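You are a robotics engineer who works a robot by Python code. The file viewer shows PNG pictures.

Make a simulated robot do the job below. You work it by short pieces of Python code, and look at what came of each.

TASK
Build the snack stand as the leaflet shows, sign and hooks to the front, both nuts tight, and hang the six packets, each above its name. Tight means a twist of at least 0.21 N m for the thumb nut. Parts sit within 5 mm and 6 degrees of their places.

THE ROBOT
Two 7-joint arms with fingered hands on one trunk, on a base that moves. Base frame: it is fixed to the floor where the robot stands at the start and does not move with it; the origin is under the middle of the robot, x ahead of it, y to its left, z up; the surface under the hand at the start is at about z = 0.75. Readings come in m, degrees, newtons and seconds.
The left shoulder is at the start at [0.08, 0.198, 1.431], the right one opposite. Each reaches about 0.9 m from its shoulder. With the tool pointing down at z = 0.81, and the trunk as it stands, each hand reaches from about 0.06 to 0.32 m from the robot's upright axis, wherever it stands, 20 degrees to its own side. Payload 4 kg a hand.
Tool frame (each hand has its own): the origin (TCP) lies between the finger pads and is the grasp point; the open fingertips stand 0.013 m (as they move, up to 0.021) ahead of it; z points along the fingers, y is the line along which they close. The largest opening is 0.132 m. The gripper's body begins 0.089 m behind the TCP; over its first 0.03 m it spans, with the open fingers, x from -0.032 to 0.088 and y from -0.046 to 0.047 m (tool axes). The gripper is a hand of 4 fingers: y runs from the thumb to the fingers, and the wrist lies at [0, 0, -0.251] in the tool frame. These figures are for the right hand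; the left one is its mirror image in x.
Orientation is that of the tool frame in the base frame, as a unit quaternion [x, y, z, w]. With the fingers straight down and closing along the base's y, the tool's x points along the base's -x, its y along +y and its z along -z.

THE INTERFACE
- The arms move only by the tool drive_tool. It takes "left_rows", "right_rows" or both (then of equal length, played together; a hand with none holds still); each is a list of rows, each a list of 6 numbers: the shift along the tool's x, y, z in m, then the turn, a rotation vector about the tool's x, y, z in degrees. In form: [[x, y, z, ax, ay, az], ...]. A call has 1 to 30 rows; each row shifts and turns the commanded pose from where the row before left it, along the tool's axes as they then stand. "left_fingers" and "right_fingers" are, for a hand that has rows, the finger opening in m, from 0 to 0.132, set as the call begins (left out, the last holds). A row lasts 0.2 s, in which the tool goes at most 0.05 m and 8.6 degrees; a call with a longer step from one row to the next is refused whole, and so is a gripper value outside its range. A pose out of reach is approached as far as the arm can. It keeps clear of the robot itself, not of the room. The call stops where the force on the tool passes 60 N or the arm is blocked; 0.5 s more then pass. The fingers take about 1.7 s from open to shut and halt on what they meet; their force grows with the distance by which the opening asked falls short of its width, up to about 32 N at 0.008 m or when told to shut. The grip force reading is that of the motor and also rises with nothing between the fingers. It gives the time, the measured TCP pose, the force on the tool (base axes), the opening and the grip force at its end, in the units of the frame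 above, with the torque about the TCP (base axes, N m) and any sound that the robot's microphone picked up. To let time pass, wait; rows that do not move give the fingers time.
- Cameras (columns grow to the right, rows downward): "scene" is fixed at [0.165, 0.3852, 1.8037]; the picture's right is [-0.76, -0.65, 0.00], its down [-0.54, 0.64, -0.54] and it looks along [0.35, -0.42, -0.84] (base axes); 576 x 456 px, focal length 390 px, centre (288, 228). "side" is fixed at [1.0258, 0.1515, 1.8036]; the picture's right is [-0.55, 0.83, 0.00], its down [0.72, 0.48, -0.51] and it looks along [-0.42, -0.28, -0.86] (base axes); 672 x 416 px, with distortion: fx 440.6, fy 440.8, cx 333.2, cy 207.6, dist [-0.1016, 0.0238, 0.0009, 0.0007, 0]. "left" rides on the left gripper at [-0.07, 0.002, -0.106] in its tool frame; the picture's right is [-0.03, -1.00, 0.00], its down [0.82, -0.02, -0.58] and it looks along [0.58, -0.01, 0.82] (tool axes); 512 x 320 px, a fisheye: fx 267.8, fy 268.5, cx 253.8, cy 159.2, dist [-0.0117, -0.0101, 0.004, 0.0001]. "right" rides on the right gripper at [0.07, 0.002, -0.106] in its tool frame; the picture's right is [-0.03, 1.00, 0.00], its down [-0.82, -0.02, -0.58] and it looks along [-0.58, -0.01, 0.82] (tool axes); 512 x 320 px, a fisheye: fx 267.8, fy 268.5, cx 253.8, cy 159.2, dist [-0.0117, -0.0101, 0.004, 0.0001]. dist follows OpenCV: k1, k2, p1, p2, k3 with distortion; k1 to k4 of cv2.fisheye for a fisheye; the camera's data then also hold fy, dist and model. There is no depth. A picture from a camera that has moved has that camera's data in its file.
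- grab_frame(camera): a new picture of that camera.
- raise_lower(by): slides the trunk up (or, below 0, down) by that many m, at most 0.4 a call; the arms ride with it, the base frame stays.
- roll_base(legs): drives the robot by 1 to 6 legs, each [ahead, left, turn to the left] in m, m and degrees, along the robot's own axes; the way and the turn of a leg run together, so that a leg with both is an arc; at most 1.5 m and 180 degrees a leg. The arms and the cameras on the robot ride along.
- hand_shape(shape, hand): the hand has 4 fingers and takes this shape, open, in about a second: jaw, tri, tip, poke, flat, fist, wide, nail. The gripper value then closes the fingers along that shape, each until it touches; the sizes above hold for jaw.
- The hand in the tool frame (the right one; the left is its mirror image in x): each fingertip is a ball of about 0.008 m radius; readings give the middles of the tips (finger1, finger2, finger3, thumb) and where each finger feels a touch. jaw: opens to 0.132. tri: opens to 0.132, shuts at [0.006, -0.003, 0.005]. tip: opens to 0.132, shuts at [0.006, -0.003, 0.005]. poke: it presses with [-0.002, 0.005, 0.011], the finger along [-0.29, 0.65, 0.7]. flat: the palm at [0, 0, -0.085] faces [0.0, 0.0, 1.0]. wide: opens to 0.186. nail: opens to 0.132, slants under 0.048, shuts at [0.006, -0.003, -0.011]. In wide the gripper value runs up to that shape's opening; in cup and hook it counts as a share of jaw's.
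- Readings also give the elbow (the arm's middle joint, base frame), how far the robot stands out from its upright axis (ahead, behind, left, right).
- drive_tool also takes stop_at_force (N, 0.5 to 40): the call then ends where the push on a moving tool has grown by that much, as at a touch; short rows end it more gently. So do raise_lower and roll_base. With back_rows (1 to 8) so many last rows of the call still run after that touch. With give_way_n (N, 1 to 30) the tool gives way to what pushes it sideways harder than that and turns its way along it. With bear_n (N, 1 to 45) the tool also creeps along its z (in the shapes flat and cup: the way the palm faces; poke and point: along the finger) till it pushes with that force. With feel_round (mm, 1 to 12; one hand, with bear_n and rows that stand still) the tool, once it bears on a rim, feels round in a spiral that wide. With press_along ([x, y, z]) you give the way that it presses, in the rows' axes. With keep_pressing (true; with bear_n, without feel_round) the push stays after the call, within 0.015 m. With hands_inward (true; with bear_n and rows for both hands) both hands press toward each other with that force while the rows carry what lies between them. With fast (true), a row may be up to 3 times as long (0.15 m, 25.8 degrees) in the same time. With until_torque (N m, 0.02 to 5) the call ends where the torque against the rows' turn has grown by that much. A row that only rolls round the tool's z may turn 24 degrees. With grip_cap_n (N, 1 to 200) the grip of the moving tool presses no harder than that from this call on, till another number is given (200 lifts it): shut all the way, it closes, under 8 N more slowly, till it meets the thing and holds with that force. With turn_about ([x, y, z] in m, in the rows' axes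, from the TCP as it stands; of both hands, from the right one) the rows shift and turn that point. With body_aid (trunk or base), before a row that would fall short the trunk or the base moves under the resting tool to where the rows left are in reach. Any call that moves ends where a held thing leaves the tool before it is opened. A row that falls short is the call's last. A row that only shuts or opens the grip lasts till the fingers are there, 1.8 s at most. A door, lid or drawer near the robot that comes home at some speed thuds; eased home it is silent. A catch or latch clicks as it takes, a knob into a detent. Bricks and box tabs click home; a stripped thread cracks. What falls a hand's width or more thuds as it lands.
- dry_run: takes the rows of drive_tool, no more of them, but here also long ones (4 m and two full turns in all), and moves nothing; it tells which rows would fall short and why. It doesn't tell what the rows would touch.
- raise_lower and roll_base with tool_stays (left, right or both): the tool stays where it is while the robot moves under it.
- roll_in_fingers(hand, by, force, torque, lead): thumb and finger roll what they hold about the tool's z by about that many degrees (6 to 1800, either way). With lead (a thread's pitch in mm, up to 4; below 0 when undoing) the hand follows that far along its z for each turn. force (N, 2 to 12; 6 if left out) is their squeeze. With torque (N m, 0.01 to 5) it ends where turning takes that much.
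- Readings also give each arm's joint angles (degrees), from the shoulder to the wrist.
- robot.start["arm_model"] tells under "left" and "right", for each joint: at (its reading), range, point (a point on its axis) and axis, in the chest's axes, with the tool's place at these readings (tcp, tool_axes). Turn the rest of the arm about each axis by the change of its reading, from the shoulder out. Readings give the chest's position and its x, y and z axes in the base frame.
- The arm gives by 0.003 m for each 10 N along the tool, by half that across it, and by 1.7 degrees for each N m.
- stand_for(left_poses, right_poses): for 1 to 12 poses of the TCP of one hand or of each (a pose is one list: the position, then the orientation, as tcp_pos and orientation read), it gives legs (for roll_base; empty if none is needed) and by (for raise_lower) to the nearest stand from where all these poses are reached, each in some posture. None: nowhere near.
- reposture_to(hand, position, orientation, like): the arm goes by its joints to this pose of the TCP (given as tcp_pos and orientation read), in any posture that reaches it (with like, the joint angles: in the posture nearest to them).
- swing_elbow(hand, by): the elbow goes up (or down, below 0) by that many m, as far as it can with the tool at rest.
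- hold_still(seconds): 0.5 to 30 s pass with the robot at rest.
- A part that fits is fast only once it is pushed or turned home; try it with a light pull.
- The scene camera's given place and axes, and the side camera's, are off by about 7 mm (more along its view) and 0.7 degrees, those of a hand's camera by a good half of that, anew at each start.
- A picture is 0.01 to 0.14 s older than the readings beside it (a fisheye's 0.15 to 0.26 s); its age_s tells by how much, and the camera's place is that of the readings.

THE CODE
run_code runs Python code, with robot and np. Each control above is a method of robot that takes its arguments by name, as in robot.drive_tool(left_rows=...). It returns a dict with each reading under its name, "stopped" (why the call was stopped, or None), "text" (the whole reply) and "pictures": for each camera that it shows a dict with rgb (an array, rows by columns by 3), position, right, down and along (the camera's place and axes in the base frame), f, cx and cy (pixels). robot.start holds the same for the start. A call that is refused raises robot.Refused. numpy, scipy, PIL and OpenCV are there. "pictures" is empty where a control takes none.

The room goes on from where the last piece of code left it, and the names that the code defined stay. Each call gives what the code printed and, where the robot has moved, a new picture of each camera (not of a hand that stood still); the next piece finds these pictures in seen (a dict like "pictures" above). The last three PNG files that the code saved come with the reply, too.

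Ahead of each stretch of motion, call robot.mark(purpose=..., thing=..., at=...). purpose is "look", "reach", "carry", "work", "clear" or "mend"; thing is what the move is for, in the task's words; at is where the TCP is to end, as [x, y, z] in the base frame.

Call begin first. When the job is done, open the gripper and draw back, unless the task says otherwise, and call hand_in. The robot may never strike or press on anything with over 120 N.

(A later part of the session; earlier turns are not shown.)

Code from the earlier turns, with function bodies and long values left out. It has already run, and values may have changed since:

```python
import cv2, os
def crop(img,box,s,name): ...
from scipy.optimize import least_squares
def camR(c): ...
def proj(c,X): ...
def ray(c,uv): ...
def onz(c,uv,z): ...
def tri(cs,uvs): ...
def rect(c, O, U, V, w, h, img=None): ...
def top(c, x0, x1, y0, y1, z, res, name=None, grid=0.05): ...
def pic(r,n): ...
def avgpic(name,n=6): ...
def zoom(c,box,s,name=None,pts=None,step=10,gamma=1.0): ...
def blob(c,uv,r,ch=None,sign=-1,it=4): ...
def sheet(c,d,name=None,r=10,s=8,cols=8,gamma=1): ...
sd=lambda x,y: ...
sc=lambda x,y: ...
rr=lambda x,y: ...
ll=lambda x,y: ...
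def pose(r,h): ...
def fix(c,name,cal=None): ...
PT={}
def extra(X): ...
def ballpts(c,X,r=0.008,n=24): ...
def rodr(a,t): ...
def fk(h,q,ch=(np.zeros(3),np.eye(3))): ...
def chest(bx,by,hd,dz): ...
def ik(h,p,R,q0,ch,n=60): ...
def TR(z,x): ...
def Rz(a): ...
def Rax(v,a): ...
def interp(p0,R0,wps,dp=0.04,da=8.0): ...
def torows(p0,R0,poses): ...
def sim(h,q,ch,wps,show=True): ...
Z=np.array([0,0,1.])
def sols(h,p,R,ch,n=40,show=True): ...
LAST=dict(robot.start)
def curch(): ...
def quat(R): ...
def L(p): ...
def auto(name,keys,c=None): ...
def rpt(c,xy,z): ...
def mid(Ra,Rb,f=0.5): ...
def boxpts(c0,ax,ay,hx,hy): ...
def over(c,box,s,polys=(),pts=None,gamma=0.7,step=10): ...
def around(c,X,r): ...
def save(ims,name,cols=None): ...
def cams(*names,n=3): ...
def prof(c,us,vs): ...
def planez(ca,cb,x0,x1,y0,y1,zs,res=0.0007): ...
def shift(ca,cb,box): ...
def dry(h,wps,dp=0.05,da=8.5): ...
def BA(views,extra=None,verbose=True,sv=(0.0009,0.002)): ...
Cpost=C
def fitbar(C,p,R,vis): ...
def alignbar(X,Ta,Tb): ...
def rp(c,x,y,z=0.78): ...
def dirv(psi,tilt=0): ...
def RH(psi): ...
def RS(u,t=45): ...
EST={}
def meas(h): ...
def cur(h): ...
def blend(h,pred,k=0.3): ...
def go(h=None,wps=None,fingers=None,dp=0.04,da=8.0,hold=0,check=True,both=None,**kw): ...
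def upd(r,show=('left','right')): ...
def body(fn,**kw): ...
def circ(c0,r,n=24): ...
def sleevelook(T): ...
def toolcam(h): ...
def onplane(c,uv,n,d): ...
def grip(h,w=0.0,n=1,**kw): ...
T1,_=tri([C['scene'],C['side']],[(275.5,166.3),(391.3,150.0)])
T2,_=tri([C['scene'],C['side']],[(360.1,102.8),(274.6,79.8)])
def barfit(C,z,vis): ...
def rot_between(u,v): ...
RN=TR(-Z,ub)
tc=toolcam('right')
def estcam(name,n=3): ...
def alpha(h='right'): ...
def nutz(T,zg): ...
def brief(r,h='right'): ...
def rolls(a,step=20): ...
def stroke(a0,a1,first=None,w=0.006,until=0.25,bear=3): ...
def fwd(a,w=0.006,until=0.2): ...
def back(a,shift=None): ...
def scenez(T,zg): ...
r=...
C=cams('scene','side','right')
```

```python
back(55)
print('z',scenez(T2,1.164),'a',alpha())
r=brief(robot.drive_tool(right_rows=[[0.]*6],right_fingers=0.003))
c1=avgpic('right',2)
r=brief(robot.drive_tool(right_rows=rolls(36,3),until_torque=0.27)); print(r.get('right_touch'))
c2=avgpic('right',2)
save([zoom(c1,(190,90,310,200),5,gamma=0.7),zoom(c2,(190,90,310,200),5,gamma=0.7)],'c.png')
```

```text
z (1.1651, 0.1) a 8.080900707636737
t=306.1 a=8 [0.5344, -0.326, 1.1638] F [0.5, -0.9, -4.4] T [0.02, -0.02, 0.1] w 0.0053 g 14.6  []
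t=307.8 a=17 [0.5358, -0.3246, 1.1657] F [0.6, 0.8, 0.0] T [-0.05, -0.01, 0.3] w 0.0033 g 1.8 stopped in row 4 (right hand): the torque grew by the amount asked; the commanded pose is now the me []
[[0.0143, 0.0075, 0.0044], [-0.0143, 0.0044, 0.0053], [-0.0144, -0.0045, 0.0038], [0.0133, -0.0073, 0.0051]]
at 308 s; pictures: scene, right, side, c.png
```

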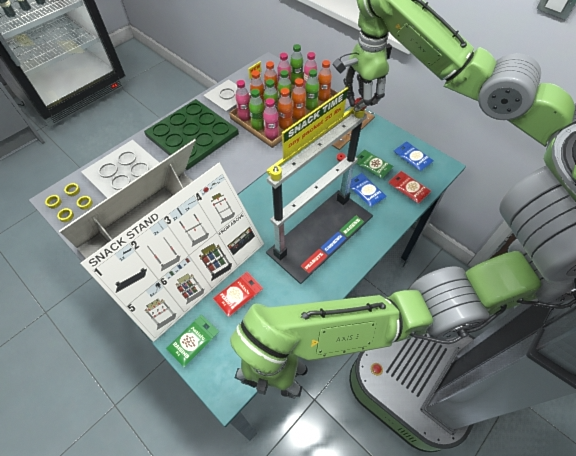

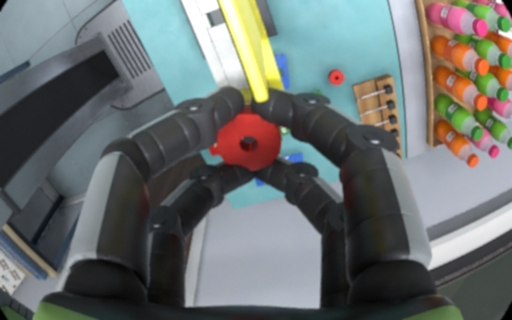

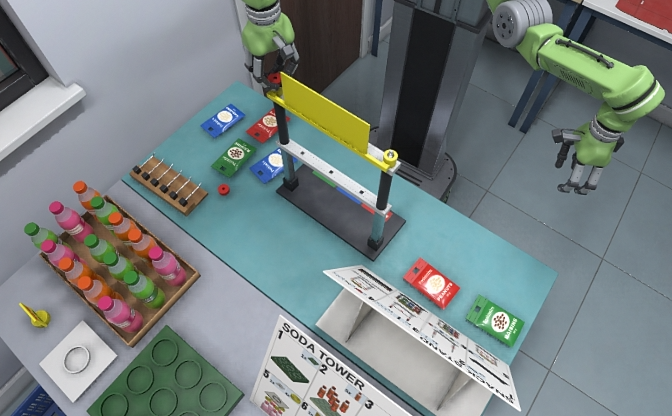

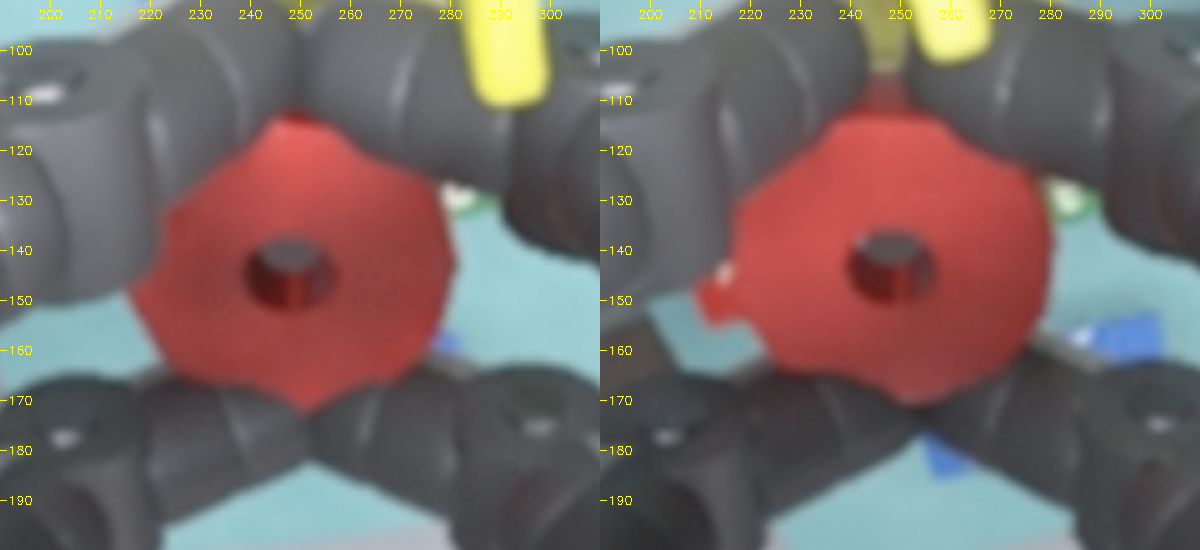

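```python
EST.clear()
p,R=cur('right')
robot.mark(purpose='clear',thing='first thumb nut',at=L(p+[0,0,0.025]))
grip('right',0.029)
gN=np.r_[PT['N2'][:2],0.7668]
robot.mark(purpose='reach',thing='second thumb nut',at=L(gN))
W=[(p+[0.001,-0.001,0.022],R,0.011),([0.60,-0.40,1.18],RN),([0.645,-0.465,1.08],RN),(gN+[0,0,0.19],RN)]
go('right',W)
body('raise_lower',by=-0.15)
C=cams('scene','side','right'); ct=np.r_[T2[:2],1.164]
polys=[circ(ct,0.016),circ(ct-[0,0,0.016],0.016)]
save([over(C['side'],around(C['side'],ct-[0,0,0.01],17),17.5,polys,step=5),over(C['scene'],around(C['scene'],ct-[0,0,0.01],17),17.5,polys,step=5)],'a.png')
c=C['right']; uv=blob(c,proj(c,PT['N2'])[0],11,0); print(uv,onz(c,[uv],PT['N2'][2])-PT['N2'])
def toolpt(h,c,uv,z):
    # offset from the TCP, in base axes, of a point seen by the hand camera, on the level z
    t=toolcam(h); p,R=cur(h); d=R@ray(t,uv)[0]; o=R@t['position']; return o+d*((z-p[2]-o[2])/d[2])
print(toolpt('right',c,uv,PT['N2'][2]),PT['N2']-cur('right')[0])
```

```text
t=309.9 stopped=None base [0.0039, -0.2241, -0.0] chest z 1.4176
  right [0.5354, -0.3235, 1.1641] F [0.28, 0.28, -1.04] T [-0.03, 0.01, 0.01] w 0.03 g 0.0 q [-11.7, 4.8, 92.9, 19.6, 72.0, -161.1, 106.6]
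  tips [[0.0175, 0.0234, 0.0047], [-0.0177, 0.0233, 0.0051], [-0.0185, -0.0227, 0.0054], [0.0196, -0.0225, 0.0051]]
t=313.9 stopped=None base [0.004, -0.2241, -0.0] chest z 1.4206
  right [0.6509, -0.4762, 0.9549] F [1.0, 0.2, 0.0] T [0.05, 0.02, -0.01] w 0.0301 g 0.0 q [5.7, 36.2, 26.7, 27.4, 35.8, -109.7, 35.2]
  miss mm [-1.2  0.4 -1.9] deg [ 0.32 -0.01 -0.36]
t=316.1 stopped=None base [0.004, -0.2241, -0.0] chest z 1.2751
  left [0.3014, 0.2812, 0.8752] F [-0.2, 0.4, -1.3] T [0.0, -0.02, 0.03] w 0.0453 g 0.0 q [54.5, -28.2, 82.8, 54.6, 54.1, -139.9, 24.0]
  right [0.6517, -0.4763, 0.8041] F [-0.3, -0.3, -0.5] T [-0.02, -0.02, -0.02] w 0.0301 g 0.0 q [5.7, 37.3, 22.7, 30.8, 36.1, -110.4, 35.6]
[250.8355674 111.4832904] [[-0.00223149 -0.00157267  0.        ]]
[ 0.00019384 -0.0002663  -0.03745612] [ 0.00042825 -0.00031197 -0.03745612]
at 316 s; pictures: scene, right, left, side, a.png
```

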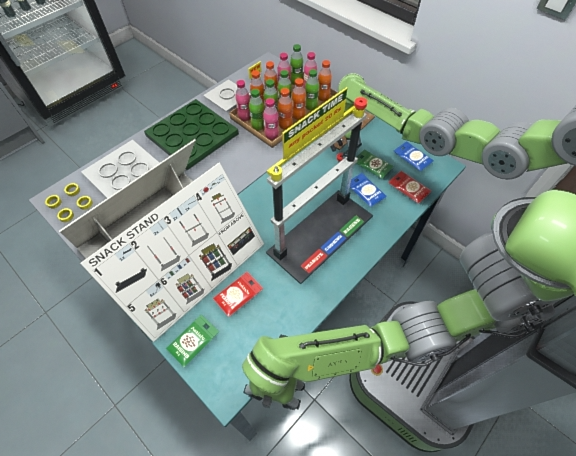

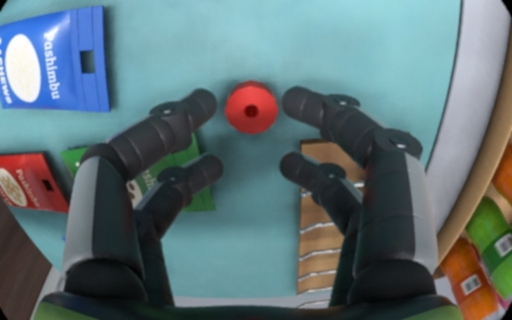

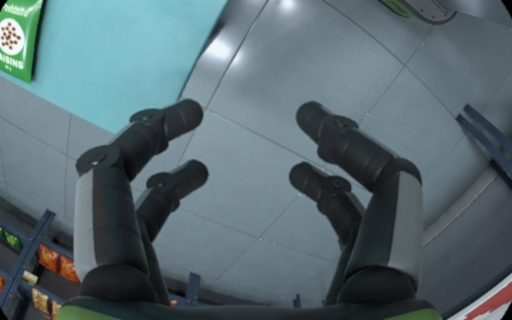

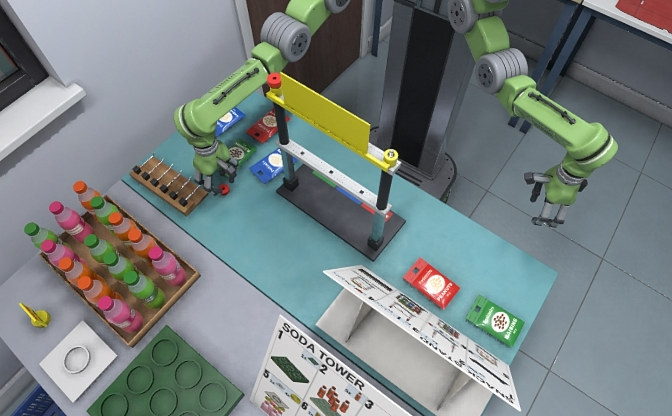

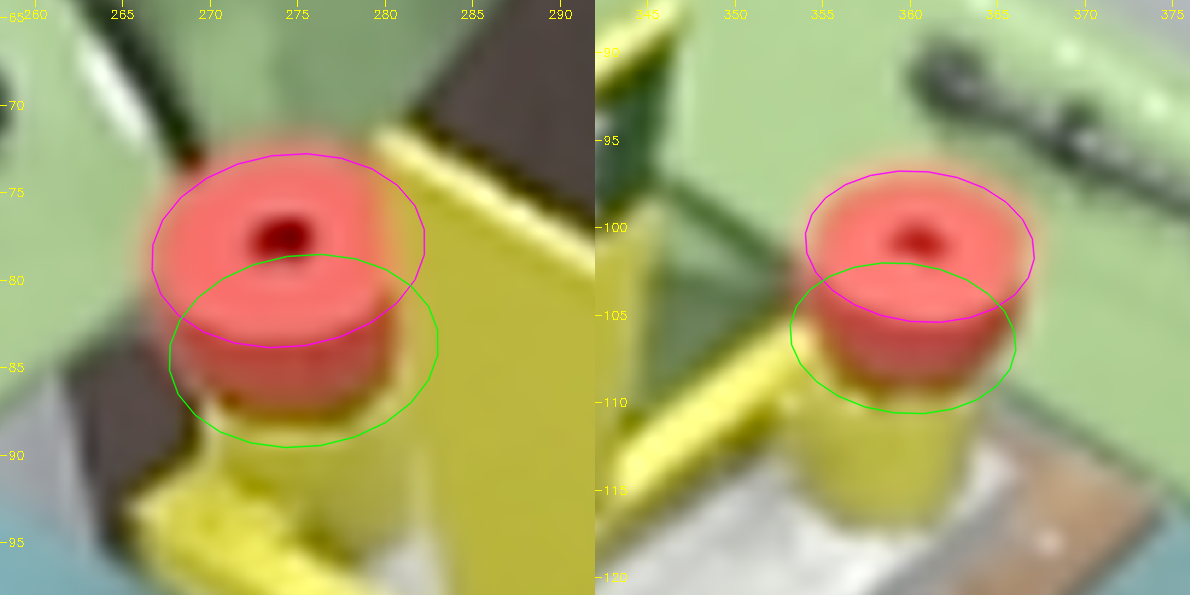

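```python
p,R=cur('right')
go('right',[(p+[0.0002,-0.0003,-0.0365],RN)],dp=0.01)
r=grip('right',0.007); print(r.get('right_touch'))
RL=Rz(55)@RN; tn=T1+[0,0,0.016+0.008]
robot.mark(purpose='carry',thing='second thumb nut',at=L(tn-[0,0,0.012]))
p,R=cur('right')
go('right',[(p+[0,0,0.016],R,0.008),([0.655,-0.47,0.90],RN)])
body('raise_lower',by=LAST['trunk travel left (down, up)'][1])
W=[([0.66,-0.42,1.245],Rz(10)@RN),([0.625,-0.2,1.25],Rz(35)@RN),(tn+[0.003,0.004,0.06],RL),(tn+[0,0.002,0.012],RL,0.02),(tn,RL,0.007)]
sim('right',LAST['right_joint angles'],curch(),W); t=dry('right',W+[(tn-[0,0,0.02],RL)]); print(t); print(LAST.get('right_touch'))
```

```text
t=317.4 stopped=None base [0.004, -0.2241, -0.0] chest z 1.2751
  right [0.6508, -0.4766, 0.7676] F [0.7, 0.1, -0.3] T [0.02, 0.01, -0.02] w 0.0301 g 0.0 q [5.6, 41.1, 15.1, 28.3, 31.5, -101.5, 31.0]
  miss mm [-1.1  0.  -0. ] deg [-0.08 -0.08  0.21]
t=318.9 stopped=None base [0.004, -0.2241, -0.0] chest z 1.2751
  right [0.6507, -0.4763, 0.7677] F [0.07, 0.19, 0.19] T [0.01, 0.01, -0.04] w 0.0042 g 4.1 q [5.5, 40.9, 15.3, 28.4, 31.5, -101.6, 31.0]
  * right_touch [[0.0145, 0.0022, 0.0013], [-0.0148, 0.0008, 0.0024], [-0.0153, -0.0033, 0.0035], [0.016, -0.0043, 0.0029]]
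  tips [[0.018, 0.0037, 0.0015], [-0.0179, 0.0018, 0.0006], [-0.0178, -0.0039, 0.0022], [0.0206, -0.0052, 0.003]]
[[0.0145, 0.0022, 0.0013], [-0.0148, 0.0008, 0.0024], [-0.0153, -0.0033, 0.0035], [0.016, -0.0043, 0.0029]]
t=320.5 stopped=None base [0.0039, -0.2241, -0.0] chest z 1.2751
  right [0.656, -0.4679, 0.8999] F [0.0, 0.6, -0.8] T [0.01, 0.02, -0.03] w 0.0071 g 0.3 q [4.8, 34.9, 38.6, 28.4, 45.0, -127.0, 45.4]
  * right_touch [None, None, [-0.0126, -0.0082, 0.0048], [0.0123, -0.0082, 0.0051]]
  miss mm [ 1.   2.1 -0.1] deg [-0.17 -0.15  0.21]
t=322.9 stopped=None base [0.0039, -0.2241, -0.0] chest z 1.4264
  left [0.3013, 0.283, 1.0284] F [0.1, 0.1, -0.2] T [0.02, 0.0, -0.01] w 0.0453 g 0.0 q [54.6, -28.6, 84.0, 53.9, 54.2, -140.1, 24.1]
  right [0.656, -0.4691, 1.0555] F [-0.3, 0.3, -0.4] T [-0.01, -0.01, 0.01] w 0.0072 g 0.5 q [4.8, 34.8, 39.2, 28.1, 45.5, -127.7, 45.8]
  * right_touch [None, None, [-0.0133, -0.008, 0.0052], [0.0127, -0.0087, 0.0057]]
[ 0.66  -0.42   1.245] [   0   52   54    8   63 -152   58] err 0.000 elbow [ 0.37 -0.42  1.4 ]
[ 0.625 -0.2    1.25 ] [ -22   56   49    9   63 -151   55] err 0.000 elbow [ 0.35 -0.31  1.41]
[ 0.563 -0.032  1.243] [ -39   69   27   16   58 -145   47] err 0.000 elbow [ 0.33 -0.22  1.42]
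[ 0.56  -0.034  1.195] [ -39   61   28   21   55 -142   44] err 0.000 elbow [ 0.33 -0.22  1.38]
[ 0.56  -0.036  1.183] [ -39   59   28   22   55 -141   44] err 0.000 elbow [ 0.33 -0.22  1.37]
every row is in reach
right fingertips at the last pose, as now bent (base frame): [[0.552, -0.017, 1.158], [0.579, -0.04, 1.158], [0.566, -0.055, 1.158], [0.537, -0.032, 1.158]]
[None, None, [-0.0133, -0.008, 0.0052], [0.0127, -0.0087, 0.0057]]
at 323 s; pictures: scene, right, left, side
```

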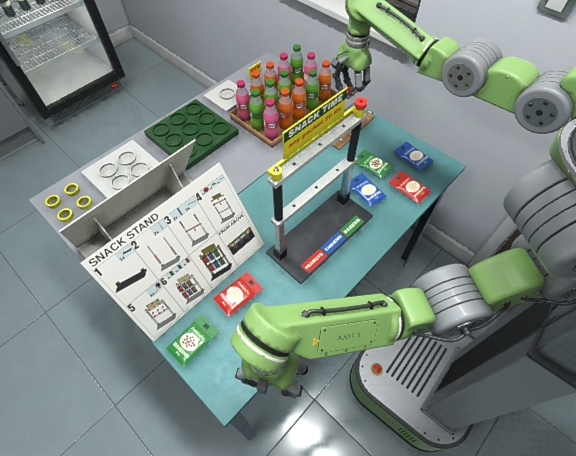

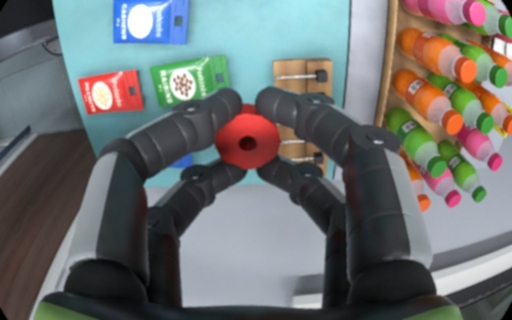

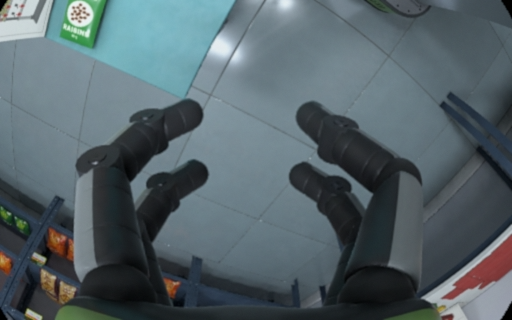

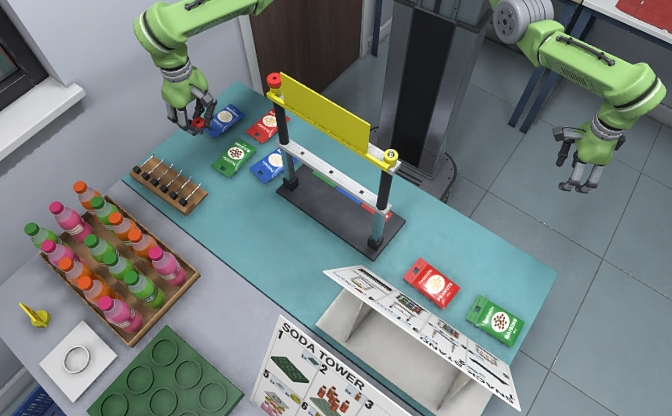

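```python
r=grip('right',0.003); print(r.get('right_touch'))
if r.get('right_touch') and sum(t is not None for t in r['right_touch'])>=3:
    go('right',W,hold=2)
    C=cams('scene','side','right'); p,R=cur('right'); ct=p.copy()
    uv=blob(C['right'],(247,144),14,0); print(uv,onplane(tc,[uv],[0,0,1],-0.001))
    polys=[circ(ct,0.016),circ(ct,0.0043),circ(T1-[0,0,0.013],0.0135)]
    save([over(C['right'],around(C['right'],ct,60),5,polys,gamma=0.5,pts=T1),over(C['side'],around(C['side'],ct-[0,0,0.01],17),17.5,polys,step=5,pts=T1),over(C['scene'],around(C['scene'],ct-[0,0,0.01],17),17.5,polys,step=5,pts=T1)],'a.png'); print(ct-T1)
```

```text
t=323.8 stopped=None base [0.004, -0.2241, -0.0] chest z 1.4264
  right [0.656, -0.4691, 1.0558] F [0.06, 0.24, -0.37] T [-0.03, 0.03, -0.02] w 0.0007 g 3.1 q [4.8, 34.7, 39.4, 28.2, 45.5, -127.7, 45.8]
  * right_touch [[0.016, 0.0012, 0.0023], [-0.0149, 0.0006, 0.0031], [-0.015, -0.0038, 0.0038], [0.0153, -0.0019, 0.0028]]
  tips [[0.0189, 0.0031, 0.0034], [-0.0177, 0.0022, 0.0034], [-0.0173, -0.005, 0.0029], [0.019, -0.0043, 0.0029]]
[[0.016, 0.0012, 0.0023], [-0.0149, 0.0006, 0.0031], [-0.015, -0.0038, 0.0038], [0.0153, -0.0019, 0.0028]]
t=329.3 stopped=None base [0.004, -0.2241, -0.0] chest z 1.4268
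  right [0.5598, -0.0356, 1.1809] F [-0.08, -0.08, 0.04] T [-0.03, 0.02, -0.02] w 0.0031 g 0.7 q [-38.7, 58.1, 29.4, 22.0, 54.6, -140.8, 43.4]
  * right_touch [[0.0127, 0.004, 0.0037], [-0.014, 0.0073, 0.0041], None, None]
  miss mm [ 0.2  0.4 -1.9] deg [ 0.11 -0.04 -0.1 ]
[250.92275842 143.75147933] [[ 0.00100537  0.00064461 -0.001     ]]
[7.20266271e-05 1.16784063e-04 2.34353669e-02]
at 329 s; pictures: scene, right, side, a.png
```

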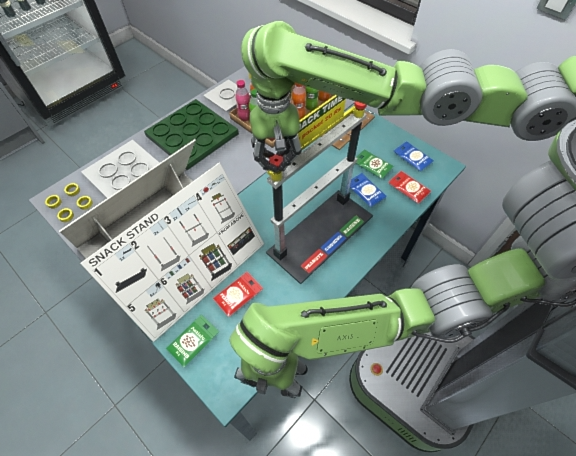

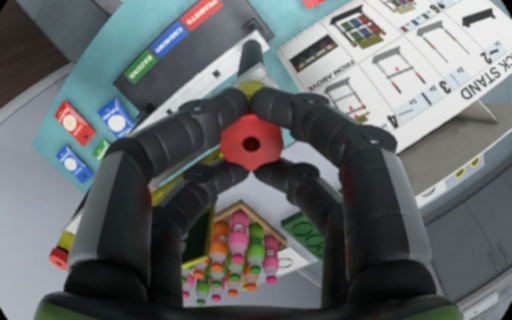

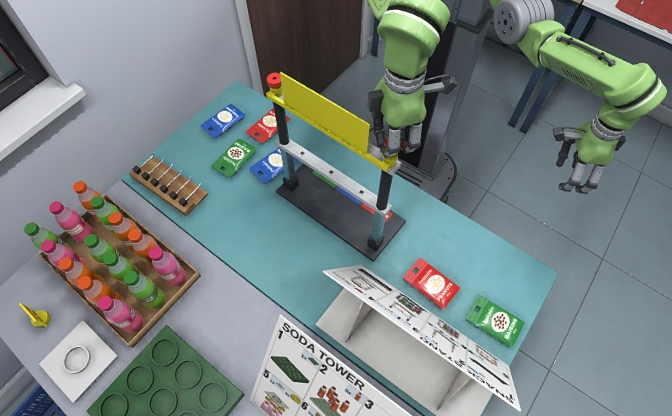

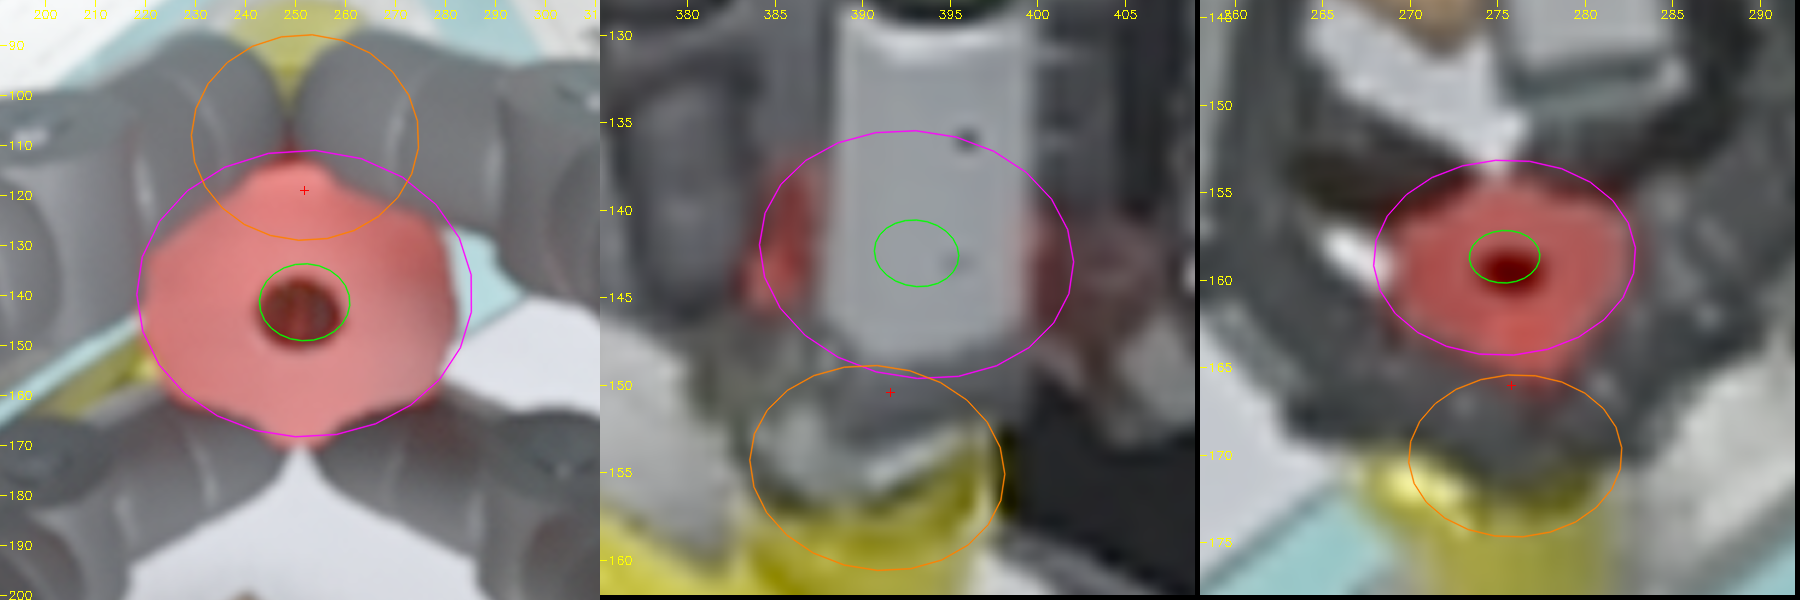

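```python
r=grip('right',0.0,n=2,grip_cap_n=12); print(r.get('right_touch'))
uv=blob(avgpic('right',2),(250,144),14,0); o2=onplane(tc,[uv],[0,0,1],-0.001)[0]; print(uv,o2)
p,R=cur('right'); dsh=R@(o2-np.array([0.001,0.00064,-0.001])); dsh[2]=0
q=p+[0,0.0012,0]-dsh
r=go('right',[(q,R,0.003),(q-[0,0,0.020],R,0.002)],stop_at_force=2.5)
C=cams('scene','side','right'); ct=np.r_[T1[:2],1.170]
polys=[circ(ct,0.016),circ(ct,0.0043),circ(T1-[0,0,0.013],0.0135)]
save([over(C['right'],around(C['right'],ct,60),5,polys,gamma=0.5,pts=T1),over(C['side'],around(C['side'],ct-[0,0,0.01],17),17.5,polys,step=5,pts=T1),over(C['scene'],around(C['scene'],ct-[0,0,0.01],17),17.5,polys,step=5,pts=T1)],'a.png'); print(scenez(T1,1.170))
```

```text
t=330.2 stopped=None base [0.004, -0.2241, -0.0] chest z 1.4268
  right [0.5598, -0.0355, 1.1812] F [-0.01, -0.06, -0.09] T [0.01, -0.01, 0.0] w 0.0 g 12.0 q [-38.7, 58.2, 29.3, 22.0, 54.6, -140.8, 43.4]
  * right_touch [[0.0143, 0.0011, 0.003], [-0.015, 0.0029, 0.0052], [-0.0148, -0.0044, 0.0051], [0.0158, -0.0006, 0.0028]]
  tips [[0.0176, 0.0019, 0.0029], [-0.0179, 0.0012, 0.0034], [-0.0183, -0.0036, 0.0042], [0.019, -0.0035, 0.003]]
[[0.0143, 0.0011, 0.003], [-0.015, 0.0029, 0.0052], [-0.0148, -0.0044, 0.0051], [0.0158, -0.0006, 0.0028]]
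[247.85043628 145.743427  ] [-6.46773719e-05 -8.45217279e-04 -1.00000000e-03]
t=332.1 stopped=stopped in row 7 (right hand): the force on the tool changed by as much as was asked; the  base [0.004, -0.2241, -0.0] chest z 1.4268
  right [0.5578, -0.0324, 1.1758] F [-1.0, 0.1, -0.1] T [0.01, 0.03, -0.01] w 0.0 g 12.5 q [-39.0, 58.7, 27.8, 22.2, 53.5, -139.3, 42.7]
  * right_touch [[0.0155, 0.0016, 0.0041], [-0.0147, -0.0011, 0.0032], [-0.0149, -0.0034, 0.0025], [0.0162, -0.0021, 0.0013]]
  miss mm [-2.   0.5 13.6] deg [-0.03  0.01  0.04]
(1.1726, 1.1)
at 332 s; pictures: scene, right, side, a.png
```

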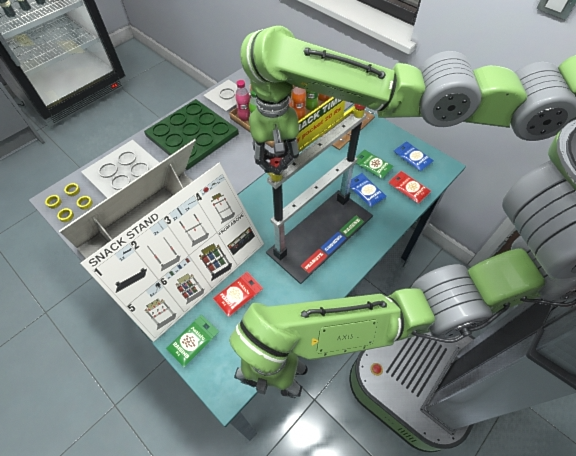

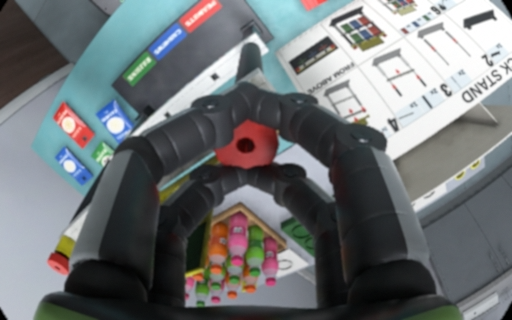

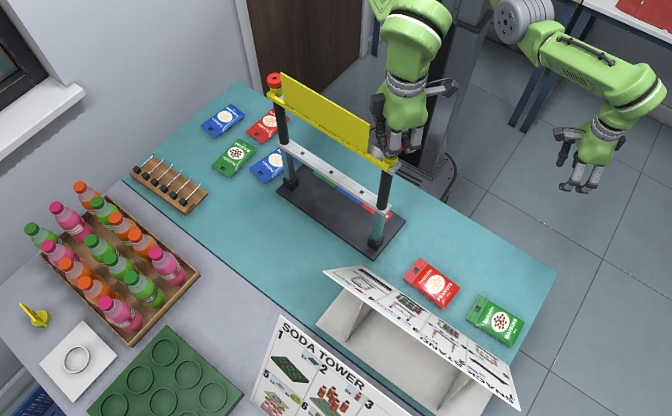

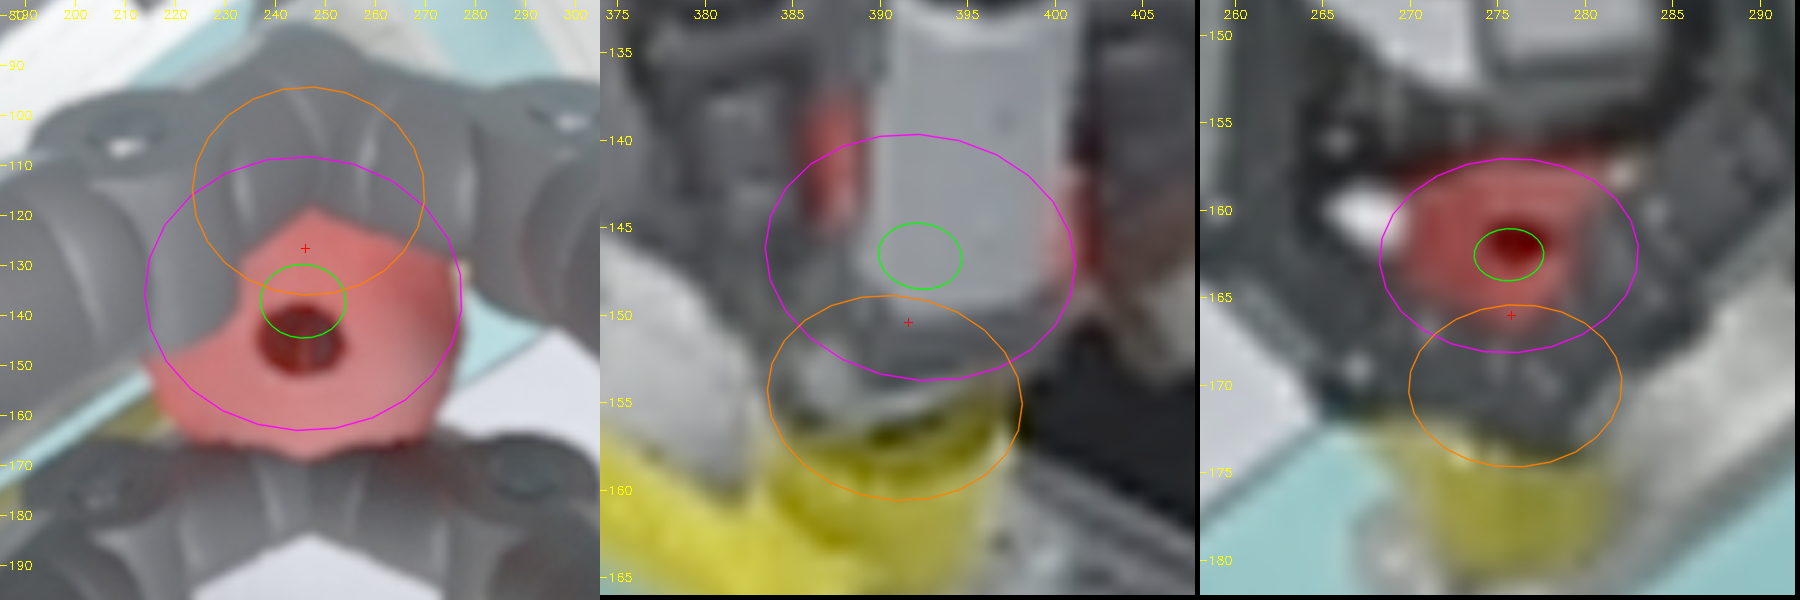

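```python
Xh,e=tri([C['side'],C['scene']],[(394.2,143.3),(276.3,162.0)]); print(Xh-T1,e)
p,R=cur('right'); d=T1-Xh; d[2]=0
go('right',[(p+[0,0,0.0025],R,0.003),(p+d*0.9+[0,0,0.0025],R,0.003)],hold=1)
C=cams('scene','side','right'); ct=np.r_[T1[:2],1.179]
polys=[circ(ct,0.016),circ(ct,0.0043),circ(T1-[0,0,0.013],0.0135)]
save([over(C['right'],around(C['right'],ct,60),5,polys,gamma=0.5,pts=T1),over(C['side'],around(C['side'],ct-[0,0,0.01],17),17.5,polys,step=5,pts=T1),over(C['scene'],around(C['scene'],ct-[0,0,0.01],17),17.5,polys,step=5,pts=T1)],'a.png'); print(scenez(T1,1.179))
```

```text
[-0.00381168  0.00137553  0.01717758] [array([0.2, 0.2]), array([ 0.2, -0.1])]
t=333.6 stopped=None base [0.004, -0.2241, -0.0] chest z 1.4268
  right [0.5631, -0.0334, 1.1793] F [0.3, 1.7, -0.6] T [0.05, 0.01, -0.03] w 0.0 g 12.4 q [-38.7, 59.4, 27.4, 21.9, 53.4, -139.2, 42.3]
  * right_touch [[0.016, 0.0022, 0.0055], [-0.0163, -0.0014, 0.003], [-0.0152, -0.0035, 0.0037], [0.0166, -0.0018, -0.0006]]
  miss mm [1.9 0.2 1. ] deg [ 0.02  0.11 -0.13]
(1.1743, 2.6)
at 334 s; pictures: scene, side, a.png
```

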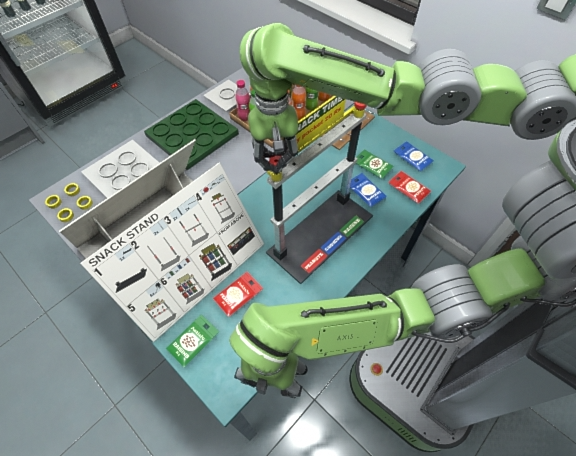

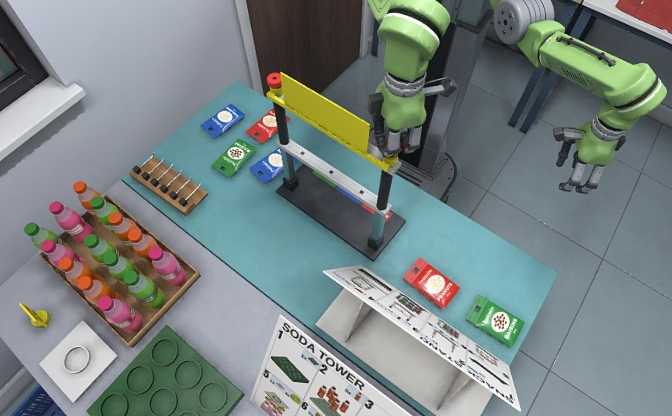

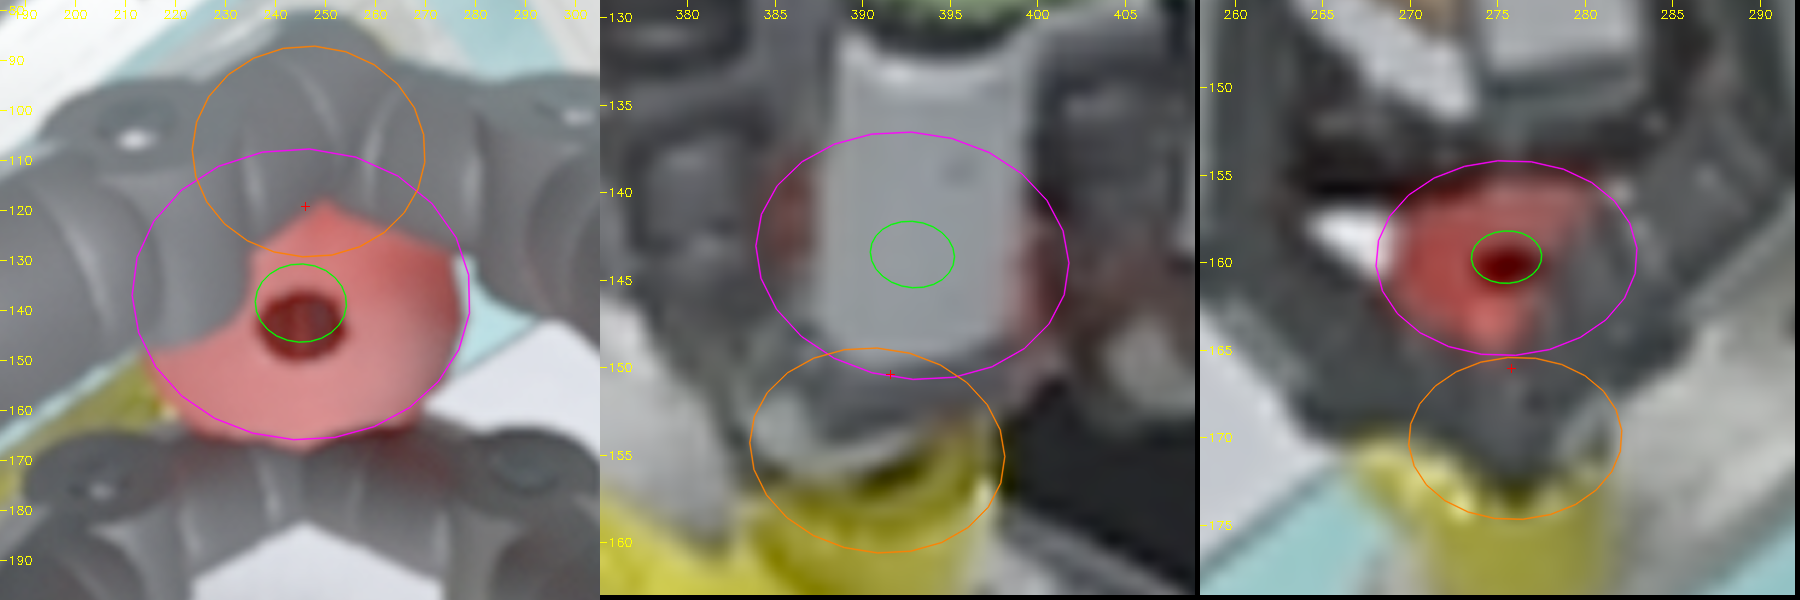

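```python
p,R=cur('right')
r=go('right',[(p-[0,0,0.018],R,0.002)],stop_at_force=2.5,check=False)
C=cams('scene','side','right'); ct=np.r_[T1[:2],1.170]
polys=[circ(ct,0.016),circ(ct,0.0043),circ(T1-[0,0,0.013],0.0135)]
save([over(C['right'],around(C['right'],ct,60),5,polys,gamma=0.5,pts=T1),over(C['side'],around(C['side'],ct-[0,0,0.01],17),17.5,polys,step=5,pts=T1),over(C['scene'],around(C['scene'],ct-[0,0,0.01],17),17.5,polys,step=5,pts=T1)],'a.png'); print(scenez(T1,1.170))
```

```text
t=334.7 stopped=stopped in row 3 (right hand): the force on the tool changed by as much as was asked; the  base [0.004, -0.2241, -0.0] chest z 1.4268
  right [0.563, -0.0347, 1.177] F [-0.5, -1.0, -0.4] T [0.01, 0.0, 0.02] w 0.0 g 11.6 q [-38.6, 59.3, 27.2, 22.0, 53.2, -138.9, 42.0]
  * right_touch [None, [-0.0139, -0.001, 0.0028], [-0.0134, -0.0028, 0.0033], None]
  miss mm [ 1.2 -1.1 16.4] deg [ 0.02  0.08 -0.09]
(1.1601, 5.0)
at 336 s; pictures: scene, side, a.png
```

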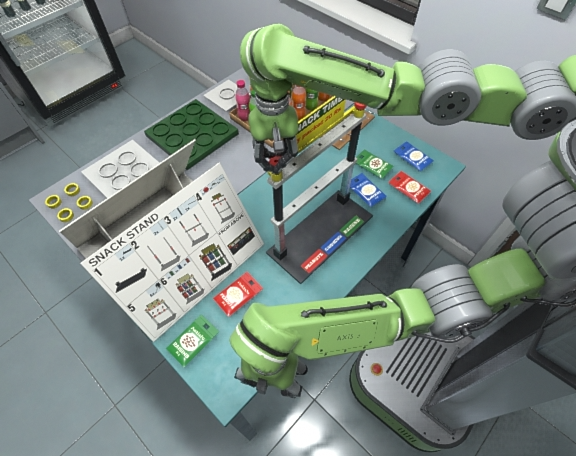

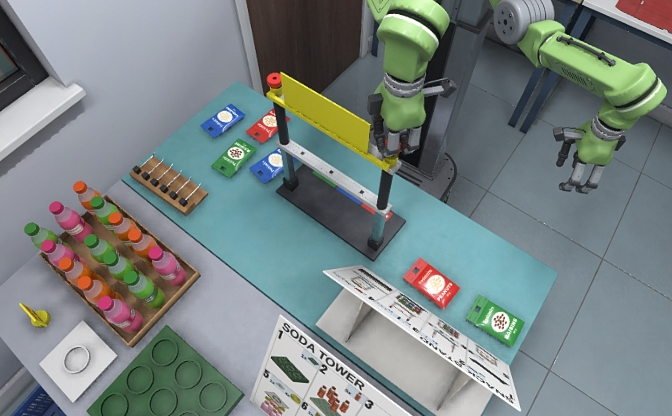

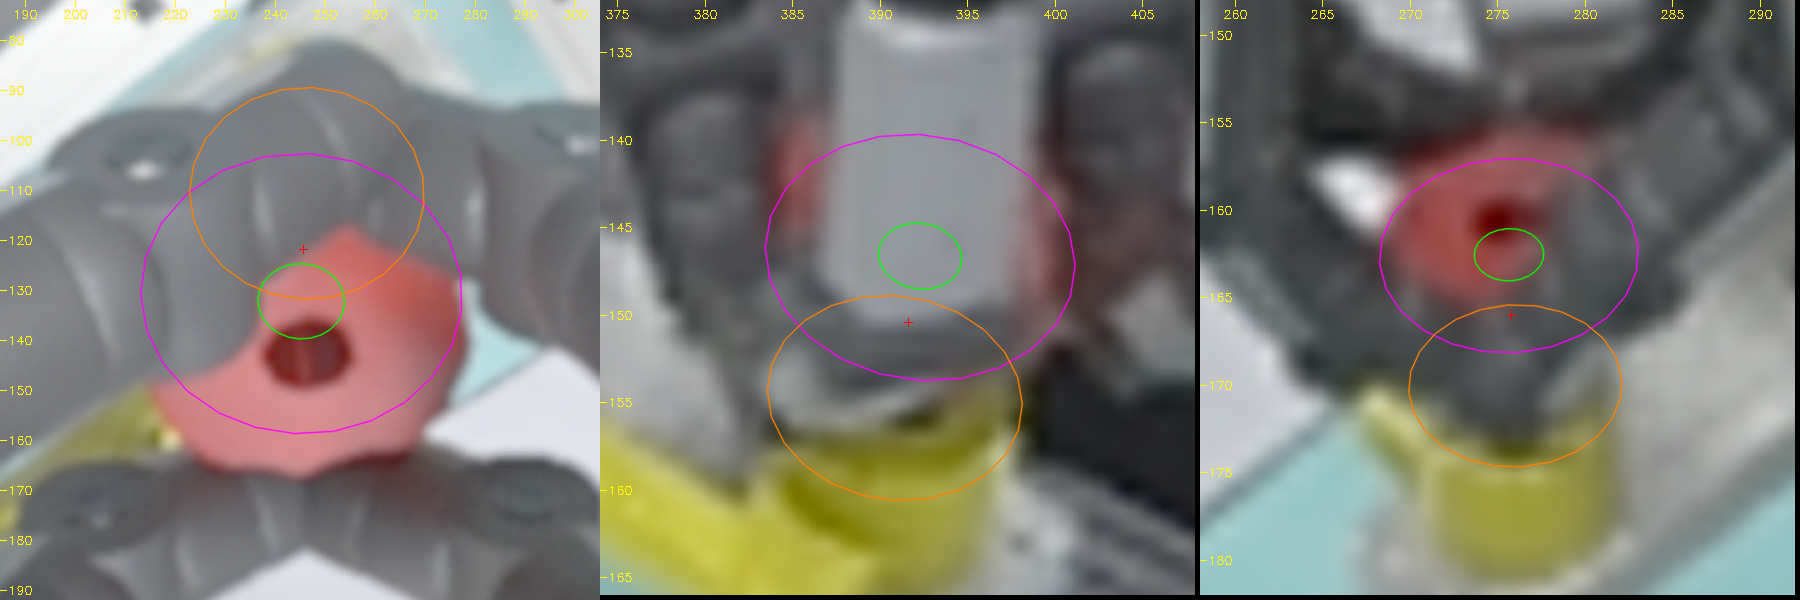

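```python
print(LAST['right_fingertips'])
c=avgpic('right',8); C=cams('scene','side',n=6)
def holefit(c,uv,r=14):
    s=8; x0,y0=uv[0]-r,uv[1]-r
    g=cv2.warpAffine(c['rgb'].astype(np.float32),np.float32([[s,0,-x0*s],[0,s,-y0*s]]),(2*r*s,2*r*s),flags=cv2.INTER_CUBIC)[...,0]
    pts=[]
    for a in np.linspace(0,2*np.pi,48,endpoint=False):
        rr_=np.arange(3*s,12*s); v=cv2.remap(g,(r*s+rr_*np.cos(a)).astype(np.float32)[None],(r*s+rr_*np.sin(a)).astype(np.float32)[None],cv2.INTER_LINEAR)[0]
        d=np.convolve(np.gradient(v),np.ones(7)/7,'same'); d[:14]=0; k=rr_[np.argmax(d)]/s; pts.append([uv[0]+k*np.cos(a),uv[1]+k*np.sin(a)])
    pts=np.array(pts); rays=ray(tc,pts)
    def res(x):
        n=np.array([x[2],x[3],1.]); n/=np.linalg.norm(n); c0=np.array([x[0],x[1],-0.001]); t=((c0-tc['position'])@n)/(rays@n); return (np.linalg.norm(tc['position']+rays*t[:,None]-c0,axis=1)-x[4])*1000
    o=least_squares(res,[0,0,0,0,0.0043],loss='soft_l1',f_scale=0.1,x_scale=[.001,.001,.1,.1,.001]); return np.round(o.x[[0,1,4]]*1000,2),np.round(np.degrees(np.arctan(o.x[2:4])),1),round(float(np.median(abs(o.fun))),3)
print('now',holefit(c,(246.3,143)),'first nut, tight',holefit(c1,(248,145)),holefit(c2,(248,143.5)))
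im=zoom(c,(226,123,266,163),15); im=np.clip((im.astype(float)-40)*1.6,0,255).astype(np.uint8)
save([im,zoom(c,(190,80,310,200),5,gamma=0.5),zoom(C['scene'],(262,148,292,178),20,gamma=0.5,step=5)],'a.png')
```

```text
[[0.0183, 0.0039, 0.0049], [-0.0177, 0.0009, 0.0033], [-0.0173, -0.0043, 0.0051], [0.0229, 0.0015, 0.0009]]
now (array([ 1.36, -0.83,  4.24]), array([  7.3, -10.1]), 0.073) first nut, tight (array([ 0.33, -0.81,  4.29]), array([1.2, 1.1]), 0.116) (array([ 1.11, -0.6 ,  4.29]), array([2.4, 2.4]), 0.094)
at 339 s; pictures: a.png
```

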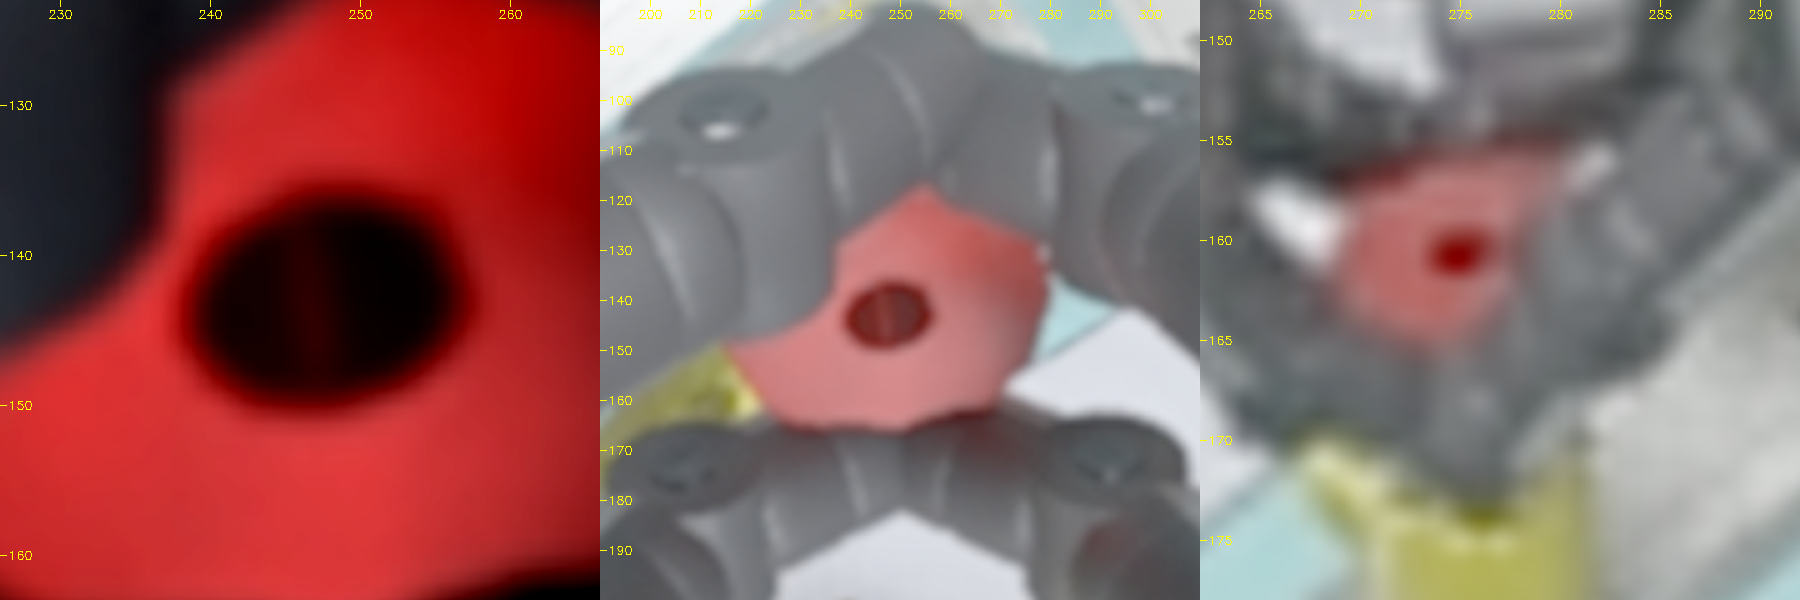

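```python
robot.mark(purpose='mend',thing='second thumb nut',at=L(T1+[0,0,0.011]))
p,R=cur('right'); n=np.array([np.tan(np.radians(6)),np.tan(np.radians(-9.5)),1]); hole=np.array([0.0014,-0.0008,-0.001])
Q_=rot_between(R@n,-Z); R2=Q_@R; hw=p+R@hole+[0,0,0.002]; p2=hw-R2@hole
p0,R0=cur('right'); rows=torows(p0,R0,interp(p0,R0,[(p+[0,0,0.002],R),(p2,R2)],0.01,6))+[[0.]*6]
rows2=[[*(R2.T@[0,0,-0.002]),0,0,0]]*8
print(robot.dry_run(right_rows=rows+rows2)['text'][:60])
r=brief(robot.drive_tool(right_rows=rows+[[float(v) for v in x] for x in rows2],stop_at_force=3.5)); print(r.get('right_touch'))
EST.clear()
C=cams('scene','side','right',n=1); ct=np.r_[T1[:2],1.170]
polys=[circ(ct,0.016),circ(ct,0.0043),circ(T1-[0,0,0.013],0.0135)]
save([over(C['right'],around(C['right'],ct,60),5,polys,gamma=0.5,pts=T1),over(C['side'],around(C['side'],ct-[0,0,0.01],17),17.5,polys,step=5,pts=T1),over(C['scene'],around(C['scene'],ct-[0,0,0.01],17),17.5,polys,step=5,pts=T1)],'a.png')
```

```text
every row is in reach
right fingertips at the last pose, as 
t=341.8 a=-54 [0.5634, -0.0347, 1.1694] F [-0.4, -0.7, 1.6] T [-0.03, -0.07, -0.03] w 0.0 g 12.3 stopped in row 12 (right hand): the force on the tool changed by as much as was asked; the commanded []
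[None, [-0.0134, -0.0003, 0.004], [-0.0143, -0.0025, 0.0034], None]
at 342 s; pictures: scene, right, side, a.png
```

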